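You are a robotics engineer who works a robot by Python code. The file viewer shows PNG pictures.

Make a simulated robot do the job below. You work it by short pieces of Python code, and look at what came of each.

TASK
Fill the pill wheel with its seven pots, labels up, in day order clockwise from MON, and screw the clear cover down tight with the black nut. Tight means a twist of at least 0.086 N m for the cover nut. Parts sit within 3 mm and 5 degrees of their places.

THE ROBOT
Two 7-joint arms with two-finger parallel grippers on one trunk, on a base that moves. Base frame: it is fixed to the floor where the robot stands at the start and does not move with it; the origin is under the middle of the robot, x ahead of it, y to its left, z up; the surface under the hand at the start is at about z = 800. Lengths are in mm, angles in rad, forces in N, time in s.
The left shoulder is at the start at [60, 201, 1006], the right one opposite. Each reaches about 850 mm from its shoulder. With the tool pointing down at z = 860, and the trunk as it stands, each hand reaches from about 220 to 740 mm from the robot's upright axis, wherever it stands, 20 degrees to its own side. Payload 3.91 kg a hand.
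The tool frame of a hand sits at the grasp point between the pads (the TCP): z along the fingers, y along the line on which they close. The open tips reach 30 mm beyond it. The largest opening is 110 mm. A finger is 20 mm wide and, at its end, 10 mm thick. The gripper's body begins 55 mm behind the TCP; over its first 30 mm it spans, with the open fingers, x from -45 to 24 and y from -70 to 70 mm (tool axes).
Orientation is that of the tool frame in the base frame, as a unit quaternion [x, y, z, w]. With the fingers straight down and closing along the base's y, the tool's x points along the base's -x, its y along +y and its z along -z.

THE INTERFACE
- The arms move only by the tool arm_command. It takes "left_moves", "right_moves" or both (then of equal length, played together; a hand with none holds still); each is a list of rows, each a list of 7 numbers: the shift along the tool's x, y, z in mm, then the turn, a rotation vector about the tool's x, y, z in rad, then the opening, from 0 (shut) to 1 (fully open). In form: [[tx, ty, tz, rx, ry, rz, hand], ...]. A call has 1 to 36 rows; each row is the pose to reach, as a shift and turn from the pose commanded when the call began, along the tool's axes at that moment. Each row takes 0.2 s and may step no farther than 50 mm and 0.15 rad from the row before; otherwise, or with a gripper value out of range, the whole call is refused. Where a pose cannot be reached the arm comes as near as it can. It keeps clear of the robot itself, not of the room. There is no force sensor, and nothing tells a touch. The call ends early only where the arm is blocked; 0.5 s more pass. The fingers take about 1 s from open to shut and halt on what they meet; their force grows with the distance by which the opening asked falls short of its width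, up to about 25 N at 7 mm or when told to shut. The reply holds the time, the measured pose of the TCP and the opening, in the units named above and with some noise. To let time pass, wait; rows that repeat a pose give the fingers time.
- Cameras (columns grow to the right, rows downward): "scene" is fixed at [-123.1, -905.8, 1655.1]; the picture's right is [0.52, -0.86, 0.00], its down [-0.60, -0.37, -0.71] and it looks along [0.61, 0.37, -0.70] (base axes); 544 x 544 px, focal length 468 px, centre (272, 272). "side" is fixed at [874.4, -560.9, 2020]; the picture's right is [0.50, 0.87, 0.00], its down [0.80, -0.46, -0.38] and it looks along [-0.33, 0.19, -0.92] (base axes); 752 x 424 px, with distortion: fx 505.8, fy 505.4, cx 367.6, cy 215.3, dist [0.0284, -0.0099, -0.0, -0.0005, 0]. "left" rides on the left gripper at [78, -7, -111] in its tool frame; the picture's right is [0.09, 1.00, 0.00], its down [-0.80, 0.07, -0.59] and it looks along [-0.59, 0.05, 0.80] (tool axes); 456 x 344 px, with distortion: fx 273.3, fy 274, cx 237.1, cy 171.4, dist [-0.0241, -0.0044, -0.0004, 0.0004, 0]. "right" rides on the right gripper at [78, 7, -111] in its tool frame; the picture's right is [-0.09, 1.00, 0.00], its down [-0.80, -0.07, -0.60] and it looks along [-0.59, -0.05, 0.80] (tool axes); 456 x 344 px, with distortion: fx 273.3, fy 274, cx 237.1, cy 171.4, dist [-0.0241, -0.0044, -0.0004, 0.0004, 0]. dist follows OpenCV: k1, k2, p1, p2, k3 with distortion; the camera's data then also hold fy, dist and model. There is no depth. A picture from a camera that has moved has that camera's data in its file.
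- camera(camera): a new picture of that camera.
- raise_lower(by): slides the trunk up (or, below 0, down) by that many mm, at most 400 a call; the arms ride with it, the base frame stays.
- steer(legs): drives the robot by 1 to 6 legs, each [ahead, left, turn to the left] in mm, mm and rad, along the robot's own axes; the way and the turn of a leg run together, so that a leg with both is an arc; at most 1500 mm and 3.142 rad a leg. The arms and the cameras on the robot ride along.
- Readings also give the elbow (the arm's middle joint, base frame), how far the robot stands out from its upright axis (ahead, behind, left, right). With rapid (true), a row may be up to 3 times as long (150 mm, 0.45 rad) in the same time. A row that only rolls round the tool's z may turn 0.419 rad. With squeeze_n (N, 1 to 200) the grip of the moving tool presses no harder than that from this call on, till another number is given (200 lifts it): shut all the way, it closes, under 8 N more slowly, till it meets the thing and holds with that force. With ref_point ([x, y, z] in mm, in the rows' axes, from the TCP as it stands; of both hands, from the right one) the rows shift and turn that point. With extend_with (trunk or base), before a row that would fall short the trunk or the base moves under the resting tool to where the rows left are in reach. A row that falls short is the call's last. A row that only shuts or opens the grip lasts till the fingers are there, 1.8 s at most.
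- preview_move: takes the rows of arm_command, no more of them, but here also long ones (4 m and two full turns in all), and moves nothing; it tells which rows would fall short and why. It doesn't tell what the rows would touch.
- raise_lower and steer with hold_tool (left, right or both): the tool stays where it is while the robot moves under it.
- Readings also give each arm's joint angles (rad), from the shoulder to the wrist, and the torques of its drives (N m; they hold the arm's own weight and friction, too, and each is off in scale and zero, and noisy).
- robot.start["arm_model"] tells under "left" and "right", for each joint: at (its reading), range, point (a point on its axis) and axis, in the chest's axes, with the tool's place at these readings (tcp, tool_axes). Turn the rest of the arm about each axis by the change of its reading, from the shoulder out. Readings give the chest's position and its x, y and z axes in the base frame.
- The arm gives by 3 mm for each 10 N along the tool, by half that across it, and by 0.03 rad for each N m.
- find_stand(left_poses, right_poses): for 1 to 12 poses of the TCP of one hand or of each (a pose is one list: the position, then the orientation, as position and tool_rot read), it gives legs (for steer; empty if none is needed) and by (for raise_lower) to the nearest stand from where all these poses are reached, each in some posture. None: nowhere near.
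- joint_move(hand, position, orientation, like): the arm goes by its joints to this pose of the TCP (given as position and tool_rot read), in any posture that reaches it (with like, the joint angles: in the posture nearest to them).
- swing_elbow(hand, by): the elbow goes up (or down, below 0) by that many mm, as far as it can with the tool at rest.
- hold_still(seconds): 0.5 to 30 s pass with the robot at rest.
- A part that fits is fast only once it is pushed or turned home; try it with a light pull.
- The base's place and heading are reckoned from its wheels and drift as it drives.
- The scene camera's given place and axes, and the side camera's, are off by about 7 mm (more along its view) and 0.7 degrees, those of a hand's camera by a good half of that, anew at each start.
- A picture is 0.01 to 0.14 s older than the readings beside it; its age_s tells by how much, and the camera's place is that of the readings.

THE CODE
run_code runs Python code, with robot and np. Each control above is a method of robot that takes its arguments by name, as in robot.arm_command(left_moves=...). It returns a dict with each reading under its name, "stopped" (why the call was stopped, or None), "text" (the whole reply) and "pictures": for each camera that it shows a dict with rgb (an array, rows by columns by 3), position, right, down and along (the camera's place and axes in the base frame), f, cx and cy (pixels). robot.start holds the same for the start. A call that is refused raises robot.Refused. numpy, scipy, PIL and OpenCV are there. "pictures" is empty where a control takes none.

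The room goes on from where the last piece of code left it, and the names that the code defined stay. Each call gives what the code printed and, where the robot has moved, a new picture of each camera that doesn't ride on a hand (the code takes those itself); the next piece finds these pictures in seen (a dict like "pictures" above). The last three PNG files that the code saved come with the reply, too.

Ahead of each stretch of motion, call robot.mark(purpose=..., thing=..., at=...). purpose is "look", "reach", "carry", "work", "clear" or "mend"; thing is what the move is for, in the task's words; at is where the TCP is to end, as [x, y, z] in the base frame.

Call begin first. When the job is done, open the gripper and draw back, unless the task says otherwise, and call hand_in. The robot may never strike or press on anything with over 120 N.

Request:
begin()

```text
The code runs in /workdir/runs/start0.
time: 0.0
left_position: [376.7, -17.1, 1154.5]
left_tool_rot: [0.0, 1.0, 0.001, -0.002]
left_grip_width: 109.9
left_joint angles: [-0.754, 0.443, 0.07, 1.279, -0.267, 1.677, 0.826]
left_joint torques: [-2.3, -7.78, 1.28, -5.79, 0.0, -0.06, 0.0]
left_elbow: [163.7, 213.3, 1325.8]
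right_position: [306.2, -385.5, 1123.2]
right_tool_rot: [0.0, 1.0, 0.001, -0.001]
right_grip_width: 109.9
right_joint angles: [-0.26, -0.19, -0.405, 1.634, -0.421, 1.627, -0.176]
right_joint torques: [-2.07, -1.0, 2.07, -7.83, 0.05, -0.04, 0.0]
right_elbow: [-2.3, -329.6, 1313.5]
trunk travel left (down, up): [-450.0, 140.0]
robot x, y, heading: [-1.7, 0.9, -0.002]
stands out: [430.0, 287.0, 298.0, 456.0]
chest position: [-0.2, -0.5, 1006.0]
chest axes: [[1.0, 0.0, -0.0011], [0.0, 1.0, 0.0009], [0.0011, -0.0009, 1.0]]
at 0 s; pictures: scene, side
```

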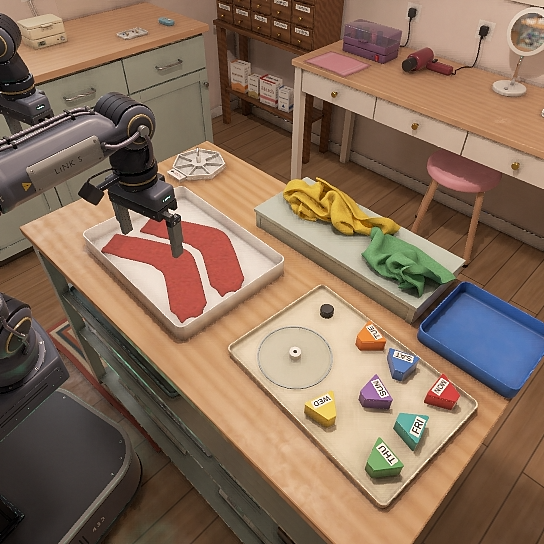

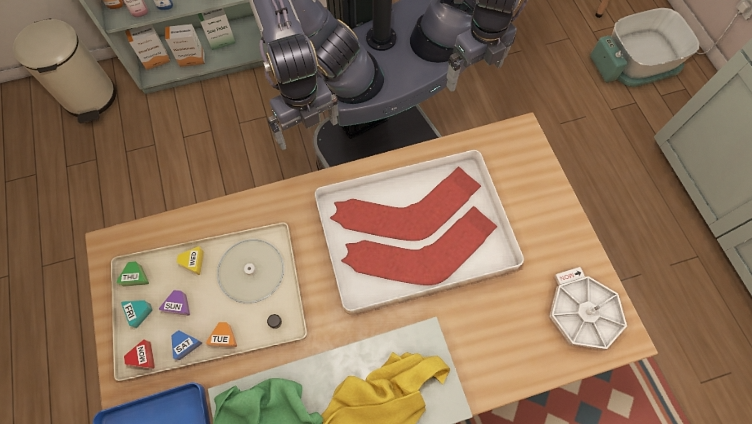

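```python
import cv2, json
from PIL import Image
s=robot.start
print(s.keys())
for k,v in s.items():
    if k not in('pictures','text'): print(k,v)
for n,p in s['pictures'].items():
    print(n,{k:v for k,v in p.items() if k!='rgb'})
def crop(img,x0,y0,x1,y1,sc,name):
    c=img[y0:y1,x0:x1]
    c=cv2.resize(c,None,fx=sc,fy=sc,interpolation=cv2.INTER_CUBIC)
    Image.fromarray(c).save(name)
crop(s['pictures']['side']['rgb'],100,210,320,390,5,'a.png')
crop(s['pictures']['side']['rgb'],530,250,650,370,8,'b.png')
crop(s['pictures']['scene']['rgb'],220,275,490,515,4,'c.png')
```

```text
dict_keys(['stopped', 'text', 'time', 'left_position', 'left_tool_rot', 'left_grip_width', 'left_joint angles', 'left_joint torques', 'left_elbow', 'right_position', 'right_tool_rot', 'right_grip_width', 'right_joint angles', 'right_joint torques', 'right_elbow', 'trunk travel left (down, up)', 'robot x, y, heading', 'stands out', 'chest position', 'chest axes', 'pictures', 'arm_model'])
stopped None
time 0.0
left_position [376.7, -17.1, 1154.5]
left_tool_rot [0.0, 1.0, 0.001, -0.002]
left_grip_width 109.9
left_joint angles [-0.754, 0.443, 0.07, 1.279, -0.267, 1.677, 0.826]
left_joint torques [-2.3, -7.78, 1.28, -5.79, 0.0, -0.06, 0.0]
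left_elbow [163.7, 213.3, 1325.8]
right_position [306.2, -385.5, 1123.2]
right_tool_rot [0.0, 1.0, 0.001, -0.001]
right_grip_width 109.9
right_joint angles [-0.26, -0.19, -0.405, 1.634, -0.421, 1.627, -0.176]
right_joint torques [-2.07, -1.0, 2.07, -7.83, 0.05, -0.04, 0.0]
right_elbow [-2.3, -329.6, 1313.5]
trunk travel left (down, up) [-450.0, 140.0]
robot x, y, heading [-1.7, 0.9, -0.002]
stands out [430.0, 287.0, 298.0, 456.0]
chest position [-0.2, -0.5, 1006.0]
chest axes [[1.0, 0.0, -0.0011], [0.0, 1.0, 0.0009], [0.0011, -0.0009, 1.0]]
arm_model {'left': {'at': [-0.75416, 0.44331, 0.06894, 1.27933, -0.26721, 1.67796, 0.82641], 'range': [[-2.25147, 2.25147], [-1.46608, 2.05949], [-2.56563, 2.56563], [0.03491, 2.6529], [-2.86234, 2.86234], [-2.00713, 2.00713], [-3.00197, 3.00197]], 'point': [[59.1, 147.0, -151.0], [58.9, 202.3, 0.1], [90.5, 205.8, 96.4], [164.3, 214.0, 321.1], [231.5, 141.0, 331.9], [374.4, -14.1, 354.9], [374.5, -14.2, 284.9]], 'axis': [[-0.001, 0.3437, 0.9391], [0.685, 0.6844, -0.2498], [-0.3116, -0.0347, -0.9496], [0.7288, 0.6326, -0.2623], [-0.6736, 0.7311, -0.1083], [0.7354, 0.6776, 0.0002], [-0.0011, 0.0009, 1.0]], 'slides': [False, False, False, False, False, False, False], 'tcp': [374.6, -14.3, 149.9], 'tool_axes': [[-1.0, -0.0001, -0.0011], [-0.0001, 1.0, -0.0009], [0.0011, -0.0009, -1.0]]}, 'right': {'at': [-0.25936, -0.18989, -0.40457, 1.6331, -0.42132, 1.62612, -0.1761], 'range': [[-2.25147, 2.25147], [-1.46608, 2.05949], [-2.56563, 2.56563], [0.03491, 2.6529], [-2.86234, 2.86234], [-2.00713, 2.00713], [-3.00197, 3.00197]], 'point': [[59.1, -145.5, -150.8], [58.9, -200.5, 0.5], [40.3, -239.2, 92.3], [-3.1, -329.4, 306.7], [95.1, -346.9, 312.3], [303.6, -384.1, 324.3], [303.7, -384.1, 254.3]], 'axis': [[0.001, 0.3421, -0.9397], [-0.2569, 0.9082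, 0.3304], [-0.1834, -0.3814, 0.906], [0.1373, 0.9027, 0.4078], [0.983, -0.175, 0.0565], [0.1753, 0.9845, -0.0005], [0.001, -0.0007, -1.0]], 'slides': [False, False, False, False, False, False, False], 'tcp': [303.8, -384.2, 119.3], 'tool_axes': [[-1.0, 0.0001, -0.001], [0.0001, 1.0, -0.0007], [0.001, -0.0007, -1.0]]}}
scene {'position': array([-123.1, -905.8, 1655.1]), 'right': array([ 0.5184, -0.8551,  0.    ]), 'down': array([-0.6024, -0.3652, -0.7098]), 'along': array([ 0.607 ,  0.3679, -0.7044]), 'f': 468.3, 'cx': 272.0, 'cy': 272.0, 'age_s': 0.045}
right {'position': array([ 227.8, -379.3, 1235.4]), 'right': array([ 8.860e-02,  9.961e-01, -1.000e-04]), 'down': array([ 0.8009, -0.0712,  0.5945]), 'along': array([ 0.5922, -0.0528, -0.8041]), 'f': 273.3, 'cx': 237.1, 'cy': 171.4, 'fy': 274.0, 'dist': array([-0.0241, -0.0044, -0.0004,  0.0004,  0.    ]), 'model': 'radial', 'age_s': 0.028}
left {'position': array([ 299.4,  -23.7, 1264.6]), 'right': array([-0.0883,  0.9961,  0.0026]), 'down': array([0.8014, 0.0695, 0.5941]), 'along': array([ 0.5916,  0.0545, -0.8044]), 'f': 273.3, 'cx': 237.1, 'cy': 171.4, 'fy': 274.0, 'dist': array([-0.0241, -0.0044, -0.0004,  0.0004,  0.    ]), 'model': 'radial', 'age_s': 0.05}
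side {'position': array([ 874.4, -560.9, 2020. ]), 'right': array([0.5009, 0.8655, 0.    ]), 'down': array([ 0.7989, -0.4624, -0.3846]), 'along': array([-0.3329,  0.1927, -0.9231]), 'f': 505.8, 'cx': 367.6, 'cy': 215.3, 'fy': 505.4, 'dist': array([ 0.0284, -0.0099, -0.    , -0.0005,  0.    ]), 'model': 'radial', 'age_s': 0.026}
at 0 s; pictures: a.png, b.png, c.png
```

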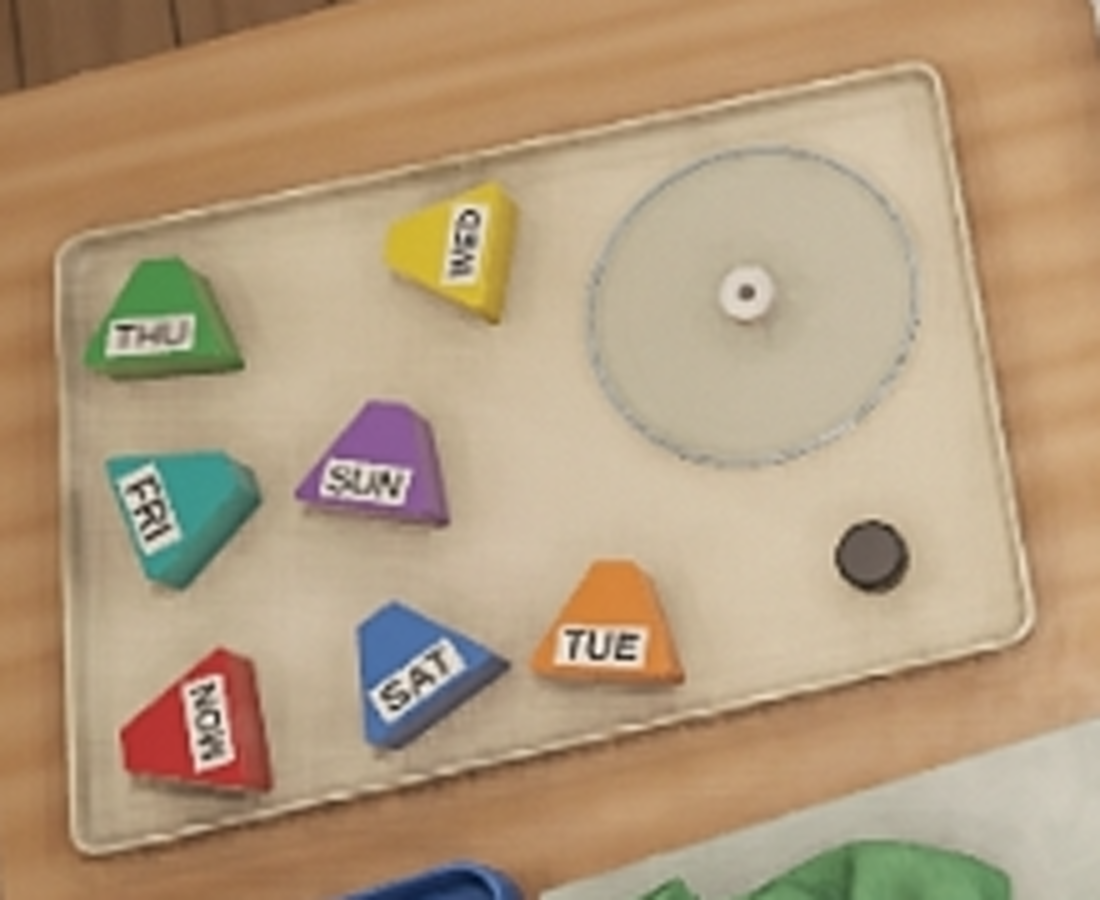

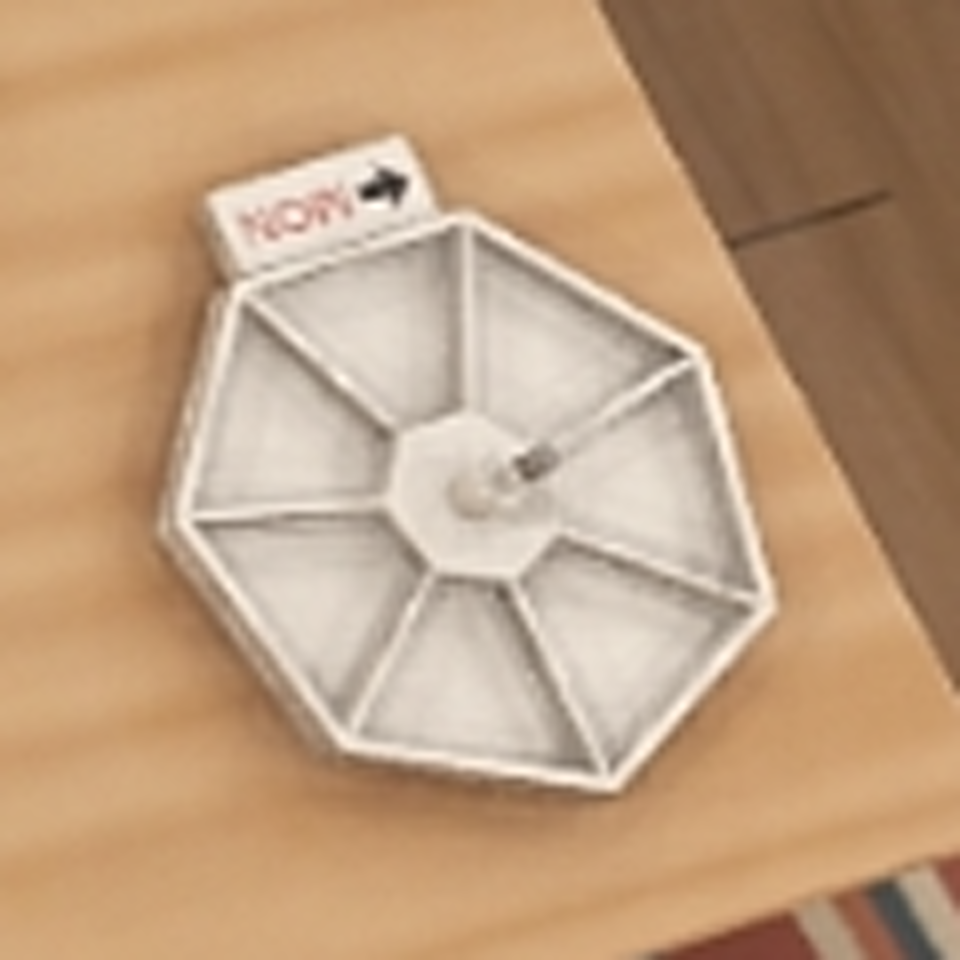

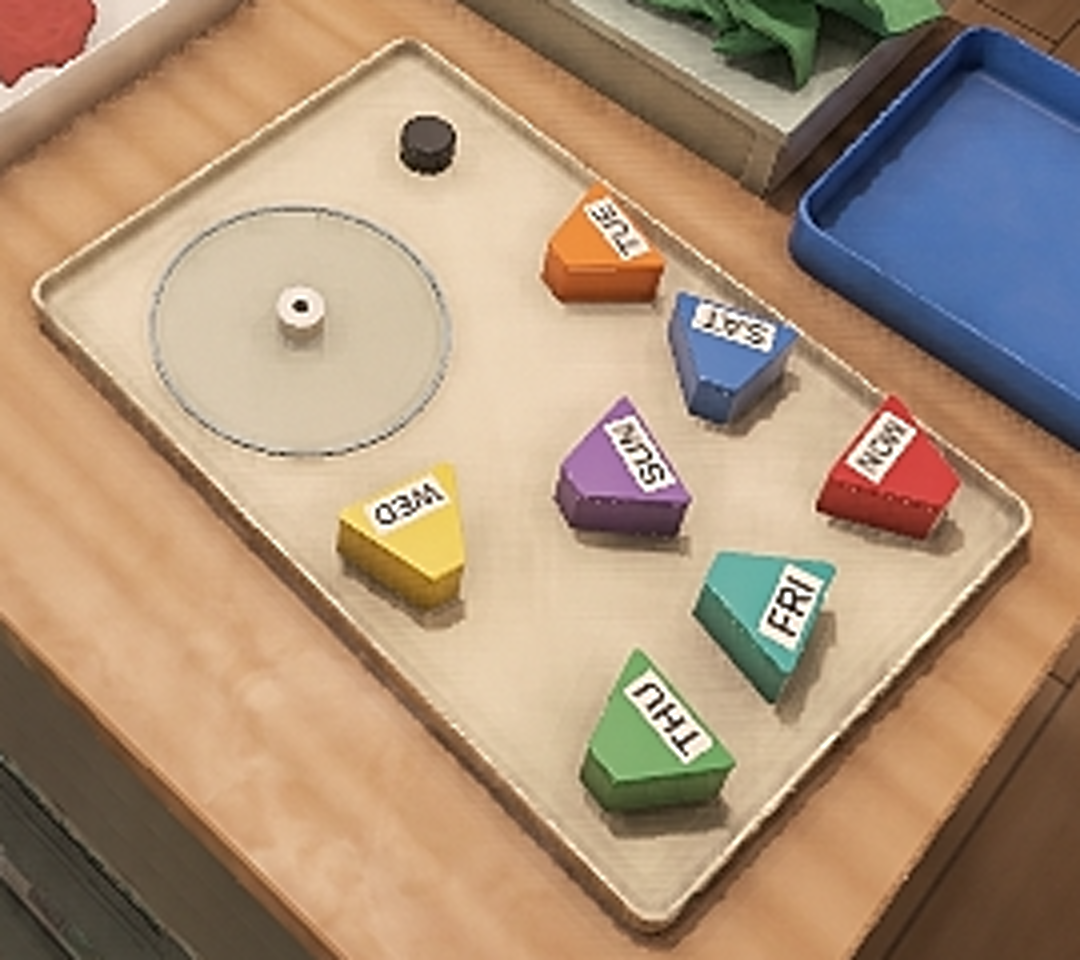

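```python
from scipy.spatial.transform import Rotation as Rot
from scipy.optimize import least_squares
def camR(p):
    M=np.array([p['right'],p['down'],p['along']],float)
    u,_,vt=np.linalg.svd(M); return u@vt
def Kd(p):
    K=np.array([[p['f'],0,p['cx']],[0,p.get('fy',p['f']),p['cy']],[0,0,1]],float)
    d=np.array(p.get('dist',np.zeros(5)),float)
    return K,d
def proj(p,X):
    X=np.atleast_2d(np.array(X,float))
    K,d=Kd(p)
    Xc=(X-p['position'])@camR(p).T
    uv,_=cv2.projectPoints(Xc,np.zeros(3),np.zeros(3),K,d)
    return uv.reshape(-1,2)
def ray(p,uv):
    K,d=Kd(p)
    uv=np.atleast_2d(np.array(uv,float))
    n=cv2.undistortPoints(uv.reshape(-1,1,2),K,d).reshape(-1,2)
    r=np.c_[n,np.ones(len(n))]@camR(p)
    return r/np.linalg.norm(r,axis=1)[:,None]
def onz(p,uv,z):
    r=ray(p,uv); t=(z-p['position'][2])/r[:,2]
    return p['position']+r*t[:,None]
def tri(obs):
    A=np.zeros((3,3));b=np.zeros(3)
    for p,uv in obs:
        r=ray(p,uv)[0]; M=np.eye(3)-np.outer(r,r); A+=M; b+=M@p['position']
    X=np.linalg.solve(A,b)
    return X,[np.round(proj(p,X)[0]-np.array(uv),2) for p,uv in obs]
np.set_printoptions(precision=2,suppress=True,linewidth=160)
P0=s['pictures']
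sc,sd=P0['scene'],P0['side']
def c2(u,v,x0,y0,k): return ((u+0.5)/k-0.5+x0,(v+0.5)/k-0.5+y0)
A=lambda u,v:c2(u,v,100,210,5)
B=lambda u,v:c2(u,v,530,250,8)
C=lambda u,v:c2(u,v,220,275,4)
print('cover hub',tri([(sd,A(746,292)),(sc,C(300,306))]))
print('nut',tri([(sd,A(870,556)),(sc,C(428,134))]))
print('tray c1',tri([(sd,A(935,65)),(sc,C(35,293))]))
print('tray c2',tri([(sd,A(1032,635)),(sc,C(408,40))]))
print('tray c3',tri([(sd,A(78,850)),(sc,C(1030,515))]))
print('tray c4',tri([(sd,A(60,245)),(sc,C(655,925))]))
print('wheel',onz(sd,B(470,497),820))
print('table corners', onz(sd,[(533,113),(657,354),(85,233)],800))
crop(sc['rgb'],155,135,245,195,10,'a.png')
Image.fromarray(cv2.resize(P0['left']['rgb'],None,fx=2,fy=2,interpolation=cv2.INTER_CUBIC)).save('b.png')
Image.fromarray(cv2.resize(P0['right']['rgb'],None,fx=2,fy=2,interpolation=cv2.INTER_CUBIC)).save('c.png')
```

```text
cover hub (array([ 416.04, -634.97,  816.31]), [array([-0.37,  0.41]), array([-0.6 , -0.12])])
nut (array([ 563.39, -639.06,  815.34]), [array([-0.39,  0.43]), array([-0.55, -0.1 ])])
tray c1 (array([ 352.23, -501.67,  808.95]), [array([-0.71,  0.95]), array([-1.34, -0.33])])
tray c2 (array([ 633.21, -590.44,  806.93]), [array([-0.55,  0.64]), array([-0.75, -0.13])])
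tray c3 (array([  500.33, -1006.98,   807.44]), [array([-0.51,  0.36]), array([-0.65, -0.08])])
tray c4 (array([ 219.85, -918.89,  808.46]), [array([-0.44,  0.32]), array([-0.73, -0.16])])
wheel [[917.91  18.22 820.  ]]
table corners [[ 397.14  258.67  800.  ]
 [1074.44  101.32  800.  ]
 [ 115.37 -955.41  800.  ]]
at 0 s; pictures: a.png, b.png, c.png
```

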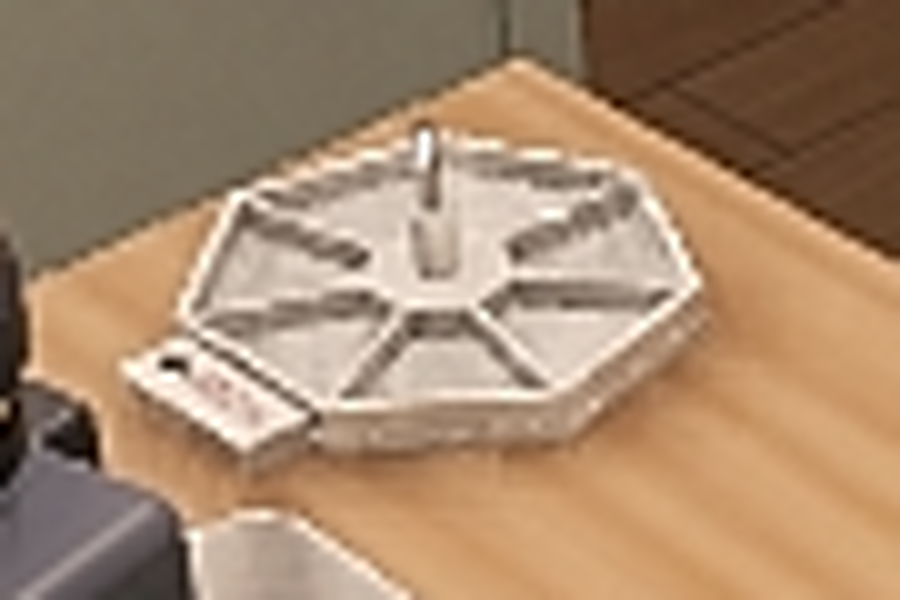

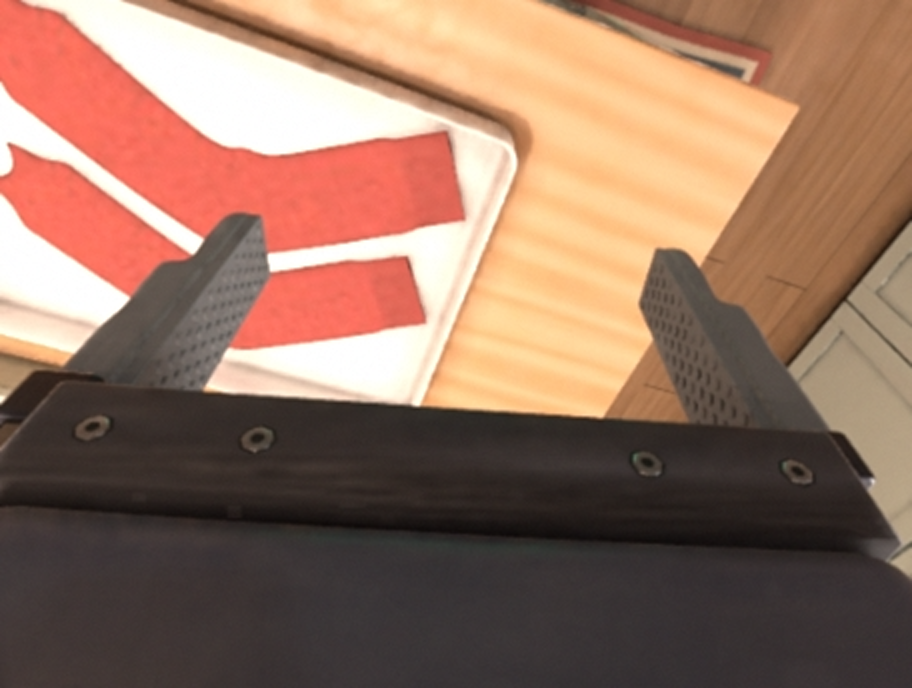

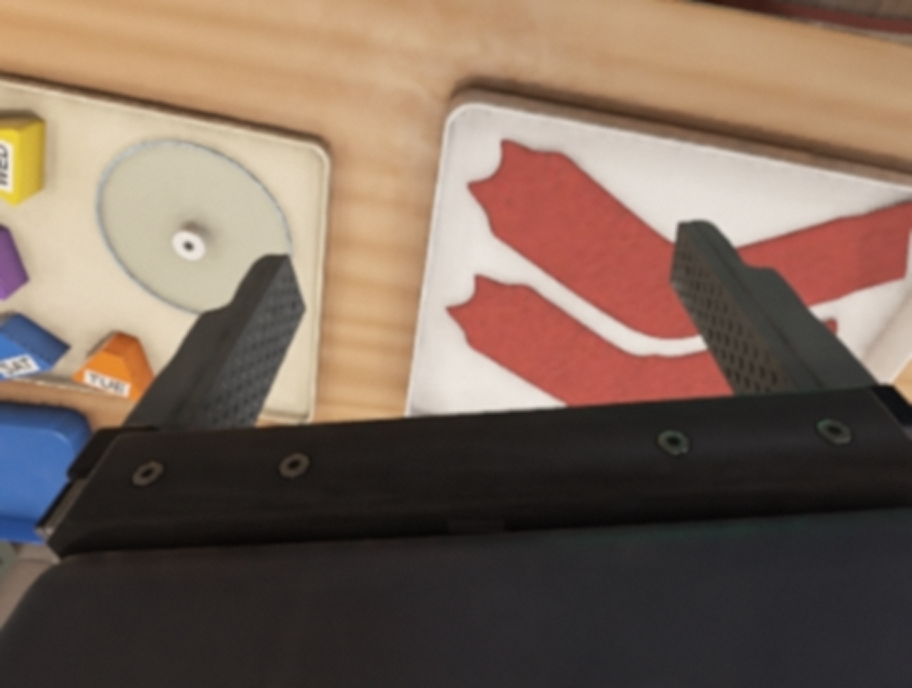

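```python
crop(sd['rgb'],230,0,560,200,3,'a.png')
crop(sc['rgb'],0,200,300,544,3,'b.png')
# top-down floor maps
def topdown(p,z,x0,x1,y0,y1,res):
    xs=np.arange(x1,x0,-res); ys=np.arange(y1,y0,-res)
    XX,YY=np.meshgrid(xs,ys,indexing='ij')
    X=np.stack([XX.ravel(),YY.ravel(),np.full(XX.size,z)],1)
    K,d=Kd(p); Xc=(X-p['position'])@camR(p).T
    n=Xc[:,:2]/Xc[:,2:]
    r2=(n**2).sum(1)
    f=1+d[0]*r2+d[1]*r2**2
    u=K[0,0]*(n[:,0]*f+2*d[2]*n[:,0]*n[:,1]+d[3]*(r2+2*n[:,0]**2))+K[0,2]
    v=K[1,1]*(n[:,1]*f+2*d[3]*n[:,0]*n[:,1]+d[2]*(r2+2*n[:,1]**2))+K[1,2]
    bad=(Xc[:,2]<=0)|(r2>1.6)
    u[bad]=-10;v[bad]=-10
    return cv2.remap(p['rgb'],u.reshape(XX.shape).astype(np.float32),v.reshape(XX.shape).astype(np.float32),cv2.INTER_CUBIC)
def grid(im,x1,y1,res,step):
    im=im.copy()
    H,W=im.shape[:2]
    for x in np.arange(np.floor(x1/step)*step,x1-H*res,-step):
        r=int(round((x1-x)/res)); cv2.line(im,(0,r),(W,r),(0,255,255),1); cv2.putText(im,str(int(x)),(2,r-2),0,0.4,(255,255,0),1)
    for y in np.arange(np.floor(y1/step)*step,y1-W*res,-step):
        c=int(round((y1-y)/res)); cv2.line(im,(c,0),(c,H),(0,255,255),1); cv2.putText(im,str(int(y)),(c+2,10),0,0.4,(255,255,0),1)
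    return im
a=grid(topdown(sd,0,-1200,2000,-1800,1800,4),2000,1800,4,400)
b=grid(topdown(sc,0,-1200,2000,-1800,1800,4),2000,1800,4,400)
Image.fromarray(np.hstack([a,b])).save('c.png')
```

```text
at 0 s; pictures: a.png, b.png, c.png
```

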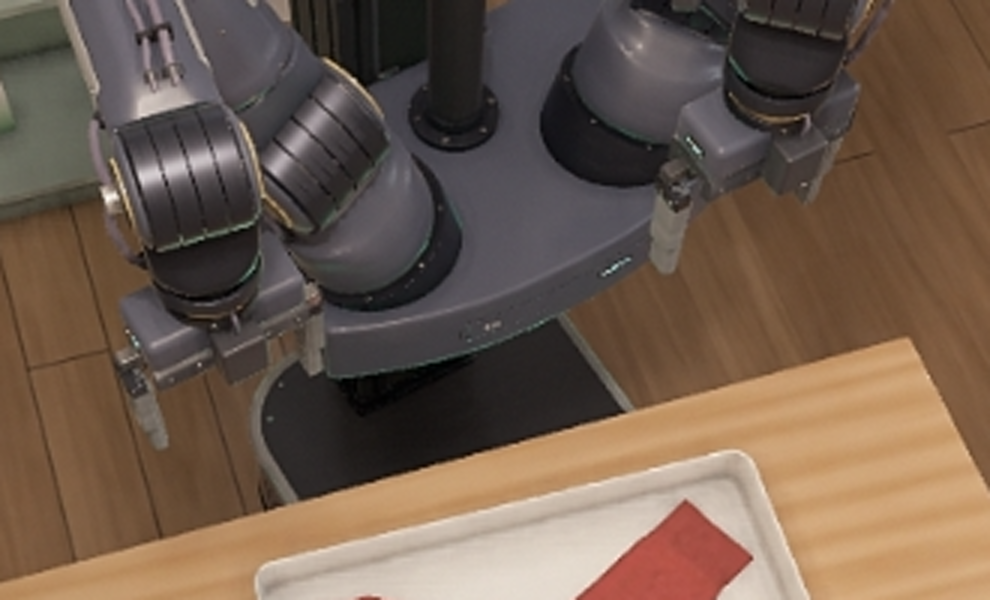

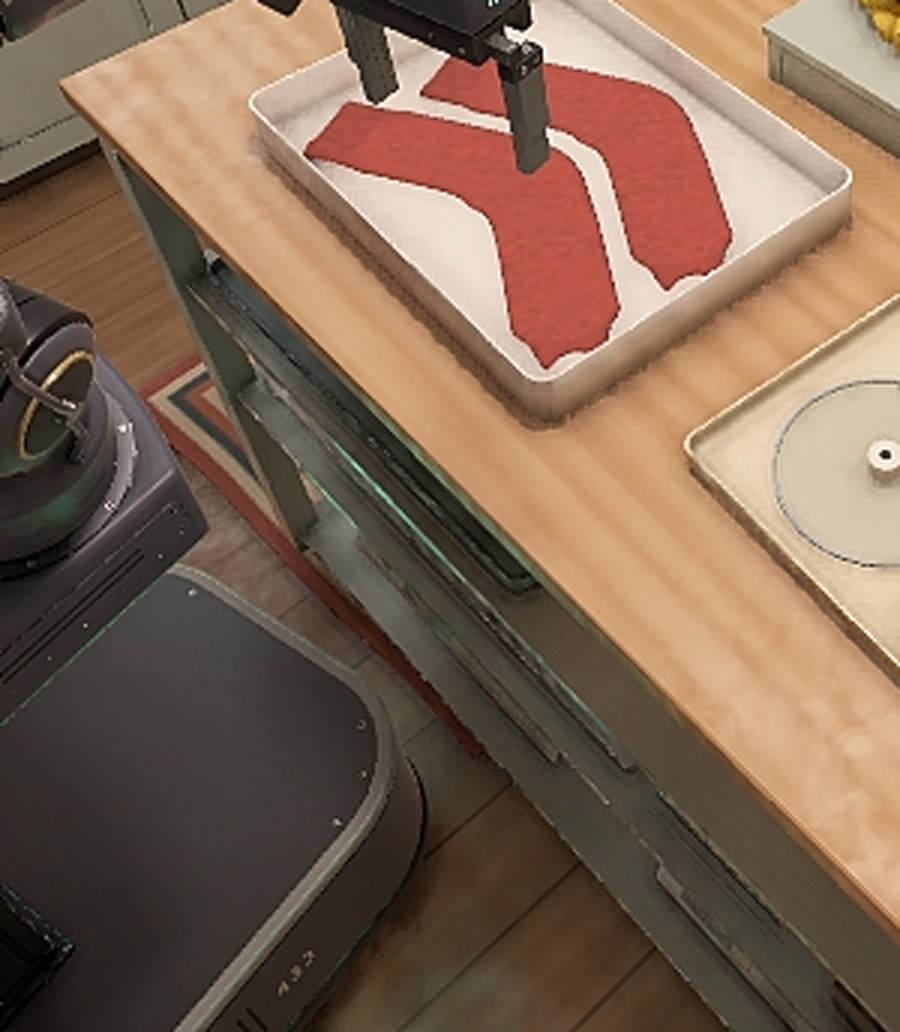

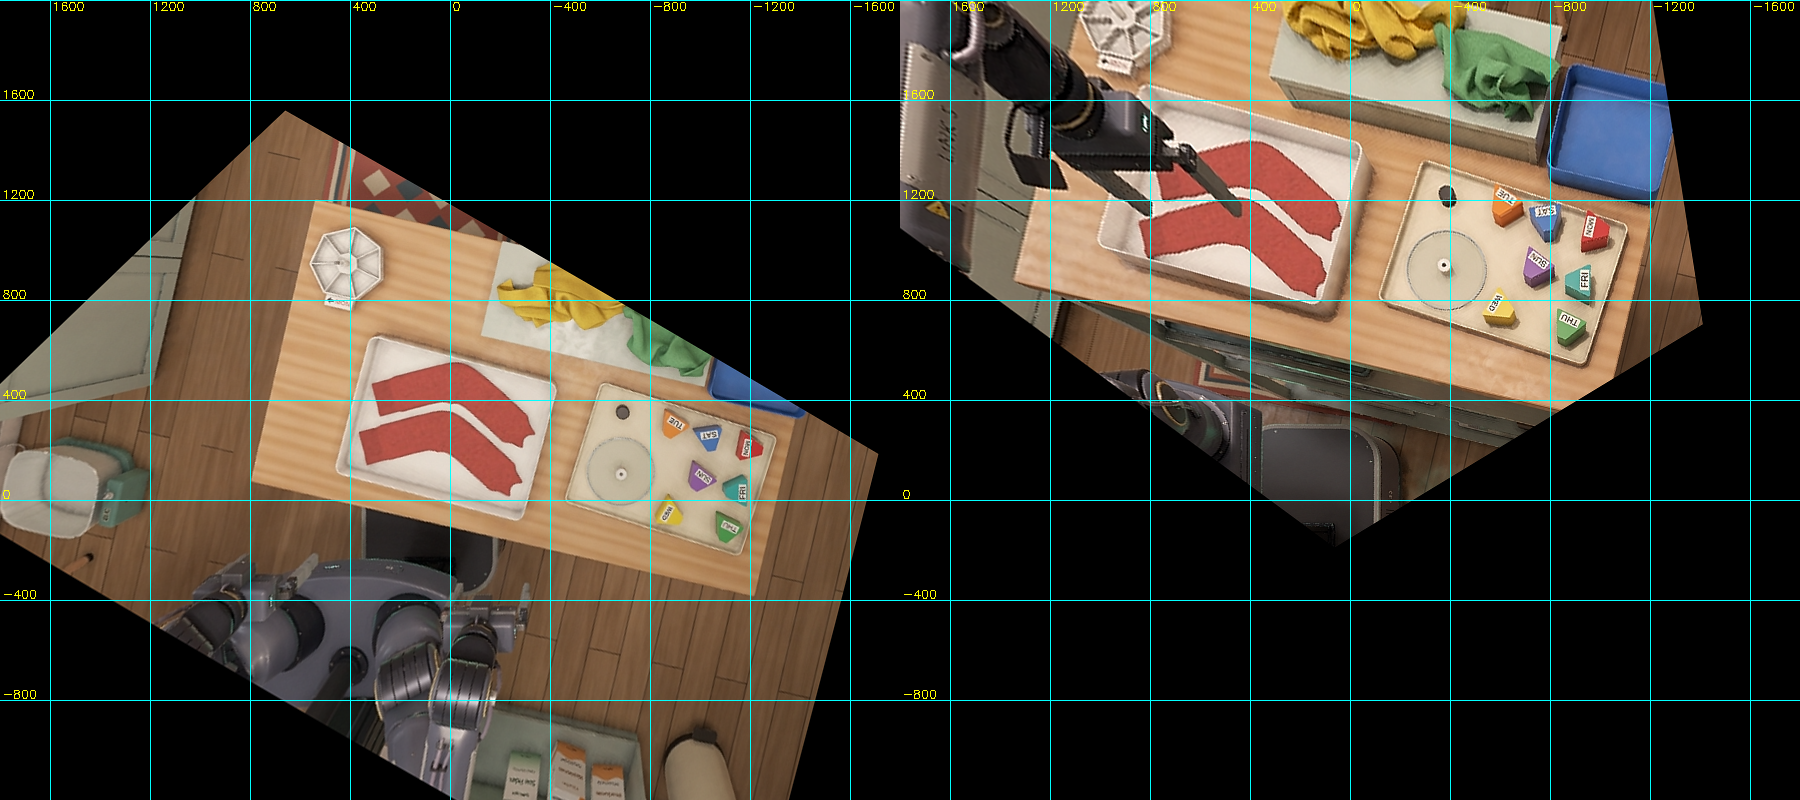

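```python
def avgpic(name,n=6):
    ims=[];p=None
    for i in range(n):
        r=robot.camera(camera=name); p=r['pictures'][name]; ims.append(p['rgb'].astype(np.float32))
    q=dict(p); q['rgb']=np.clip(np.mean(ims,0)+0.5,0,255).astype(np.uint8); q['r']=r
    return q
sd=avgpic('side',4); sc=avgpic('scene',4)
print({k:v for k,v in sd['r'].items() if k not in('pictures','text')})
a=grid(topdown(sd,800,0,1200,-1200,400,1.5),1200,400,1.5,100)
Image.fromarray(a).save('a.png')
b=grid(topdown(sd,828,220,620,-1020,-520,0.5),620,-520,0.5,100)
Image.fromarray(b).save('b.png')
b=grid(topdown(sc,828,220,620,-1020,-520,0.5),620,-520,0.5,100)
Image.fromarray(b).save('c.png')
def qdown(yaw):
    # tool down; yaw = rotation about base z from the start orientation
    return (Rot.from_euler('z',yaw)*Rot.from_quat([0,1,0,0])).as_quat()
for yaw in (0,-1.8):
    print(robot.find_stand(left_poses=[[918,18,860,*qdown(yaw)]],right_poses=[[918,18,860,*qdown(yaw)]])['text'])
```

```text
{'stopped': None, 'taken': ''}
legs: [[825.0, 450.0, 0.0], [0.0, 0.0, -1.047]]
by: -100.0
legs: [[825.0, 450.0, 0.0], [0.0, 0.0, -1.047]]
by: -100.0
at 0 s; pictures: scene, side, a.png, b.png, c.png
```

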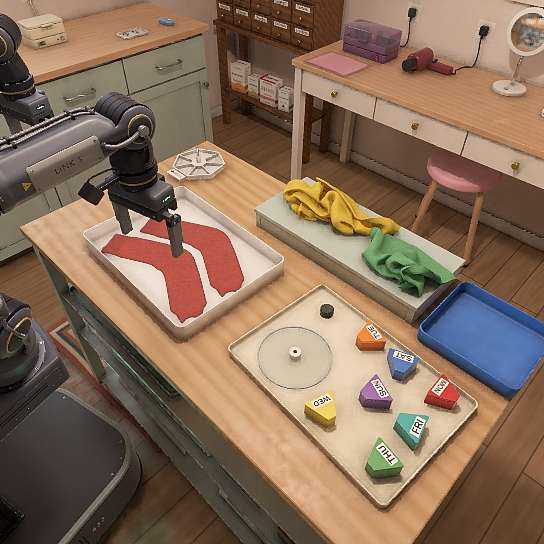

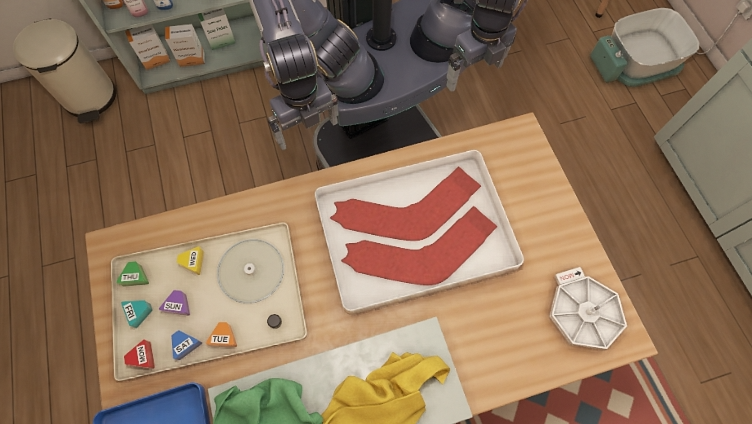

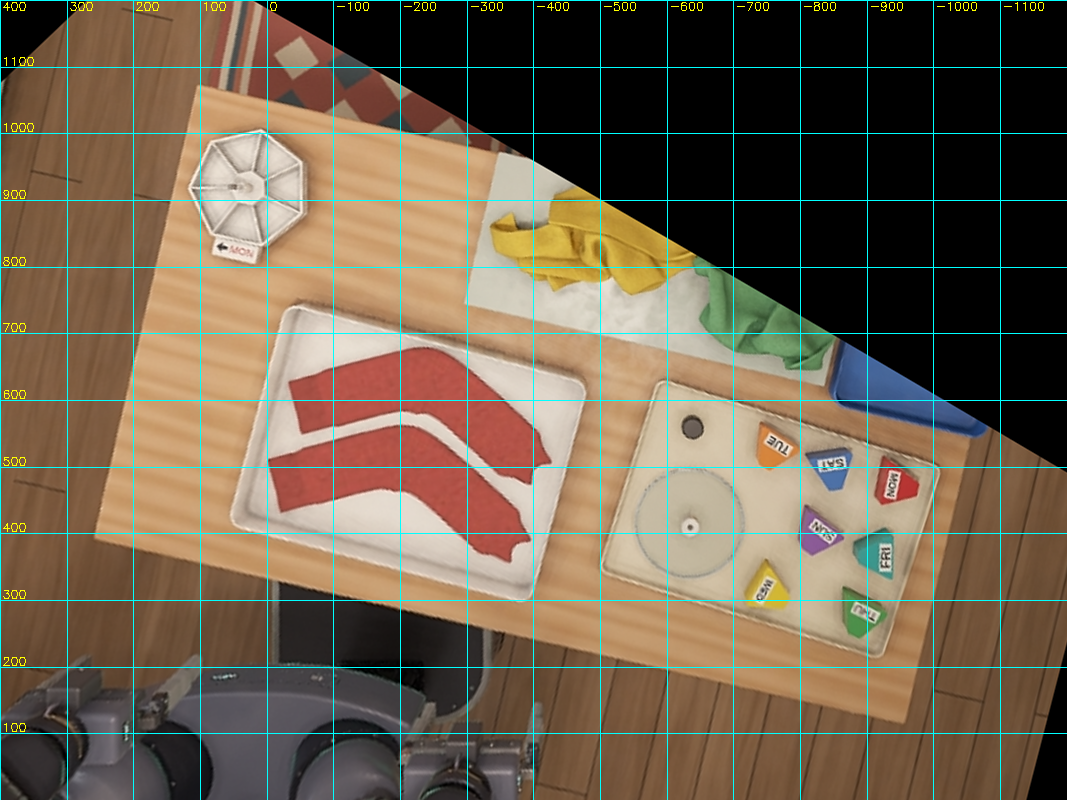

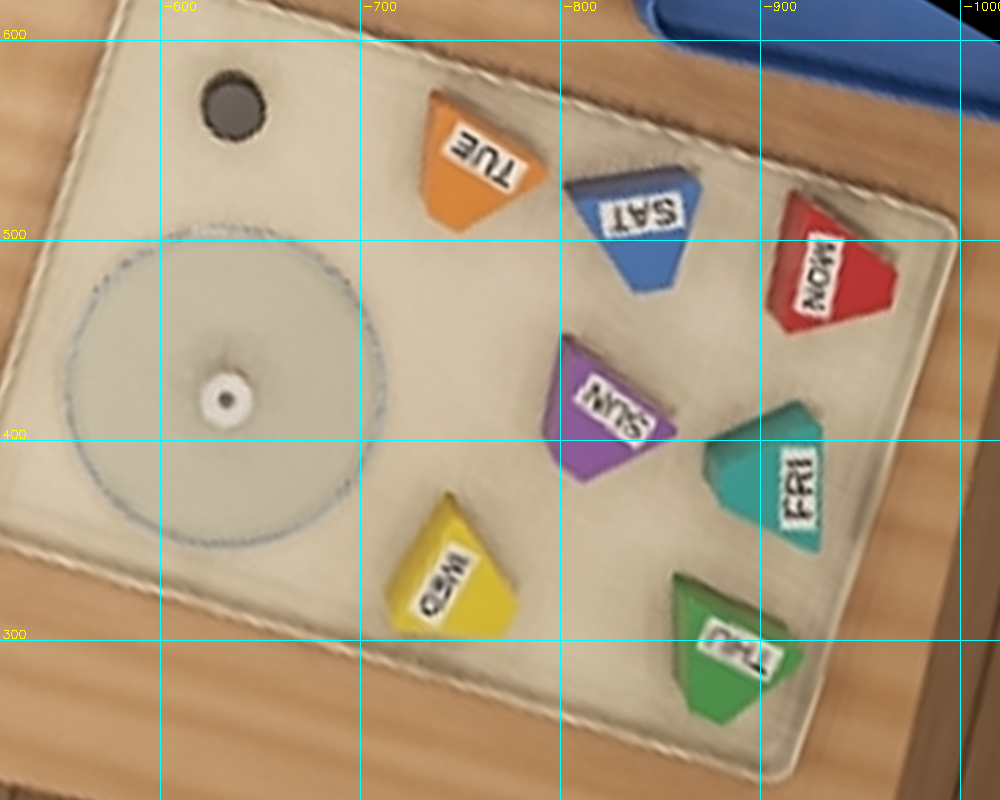

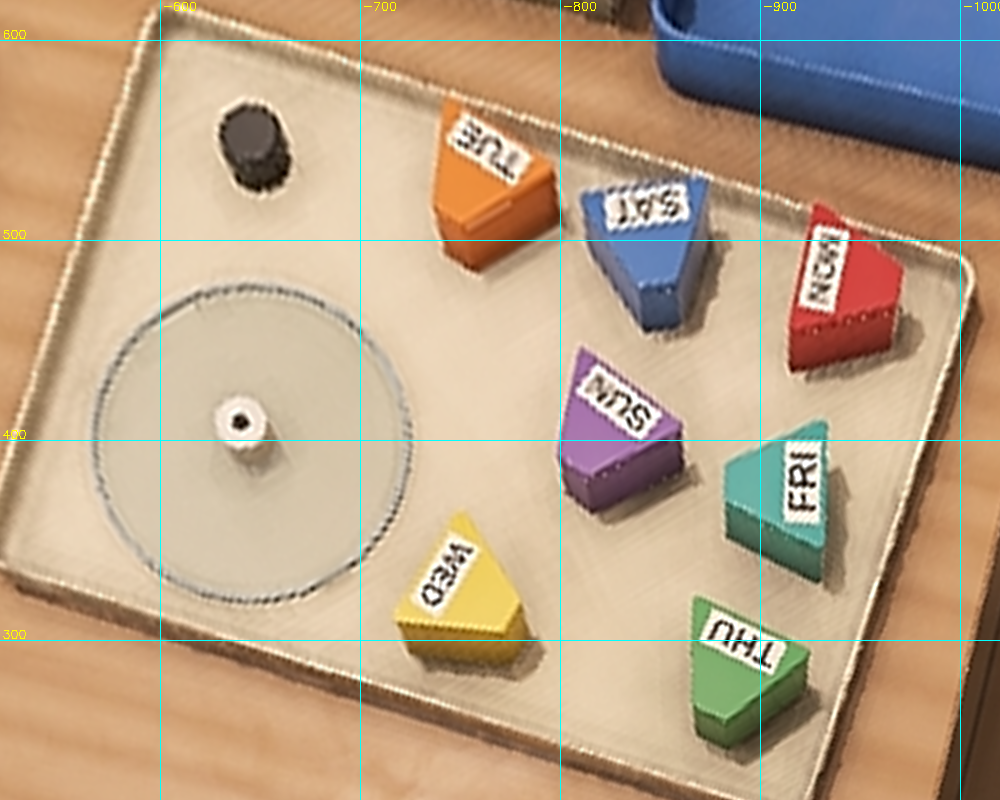

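```python
from scipy.ndimage import map_coordinates, gaussian_filter, gaussian_filter1d
def Rz(a): return np.array([[np.cos(a),-np.sin(a),0],[np.sin(a),np.cos(a),0],[0,0,1]])
def projf(p,X):
    X=np.atleast_2d(X); K,d=Kd(p); R=p['R'] if 'R' in p else camR(p)
    Xc=(X-p['position'])@R.T
    n=Xc[:,:2]/Xc[:,2:]; r2=(n**2).sum(1); f=1+d[0]*r2+d[1]*r2**2
    u=K[0,0]*(n[:,0]*f+2*d[2]*n[:,0]*n[:,1]+d[3]*(r2+2*n[:,0]**2))+K[0,2]
    v=K[1,1]*(n[:,1]*f+2*d[3]*n[:,0]*n[:,1]+d[2]*(r2+2*n[:,1]**2))+K[1,2]
    return np.c_[u,v]
def overlay(p,segs,box,k,name=None,pts=None,col=(0,255,0)):
    x0,y0,x1,y1=box
    im=cv2.resize(p['rgb'][y0:y1,x0:x1],None,fx=k,fy=k,interpolation=cv2.INTER_CUBIC).copy()
    T=lambda uv:((uv-[x0,y0]+0.5)*k-0.5)
    for a,b in segs:
        q=T(projf(p,np.linspace(a,b,5)))
        cv2.polylines(im,[np.round(q*16).astype(np.int32)],False,col,1,cv2.LINE_AA,4)
    if pts is not None:
        for q in T(np.array(pts)): cv2.circle(im,tuple(int(v) for v in np.round(q*16)),24,(255,0,255),-1,cv2.LINE_AA,4)
    if name: Image.fromarray(im).save(name)
    return im
# pot: local x = outward (narrow -> wide), origin at the middle of its length, z=0 at top
def pot_corners(L,wn,ww): return np.array([[-L/2,-wn/2,0],[L/2,-ww/2,0],[L/2,ww/2,0],[-L/2,wn/2,0]])
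def prism_edges(top,bot,cam):
    # visible edges of a convex prism with ccw top; returns (a,b,kind)
    n=len(top); vis=[]
    for i in range(n):
        a,b=top[i],top[(i+1)%n]; nn=np.cross(bot[i]-a,b-a); nn/=np.linalg.norm(nn)
        dd=cam-a; vis.append(np.dot(nn,dd)/np.linalg.norm(dd)>0.0)
    E=[]
    for i in range(n):
        j=(i+1)%n
        E.append((top[i],top[j],'crease' if vis[i] else 'sil',('t',i)))
        if vis[i]: E.append((bot[i],bot[j],'base',('b',i)))
        if vis[i]!=vis[i-1]: E.append((top[i],bot[i],'sil',('v',i)))
    return E
def pot_geo(x,y,th,zt,dim):
    L,wn,ww,h=dim
    top=pot_corners(L,wn,ww)@Rz(th).T+[x,y,zt]
    return top,top-[0,0,h]
pots={'TUE':[532,-752,-30],'SAT':[499,-843,8],'MON':[481,-941,80],'SUN':[406,-818,-32],'FRI':[378,-902,-90],'WED':[325,-751,55],'THU':[286,-881,-22]}
pots={k:[v[0],v[1],np.radians(v[2])] for k,v in pots.items()}
dim=[49,17,63,27]
for p,box,k,nm in((sd,(100,210,320,390),5,'a.png'),(sc,(220,275,490,515),4,'b.png')):
    segs=[]
    for n,v in pots.items():
        t,b=pot_geo(v[0]-2,v[1]-3,v[2],820,dim); segs+=[(e[0],e[1]) for e in prism_edges(t,b,p['position'])]
    overlay(p,segs,box,k,nm)
```

```text
at 0 s; pictures: a.png, b.png
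```

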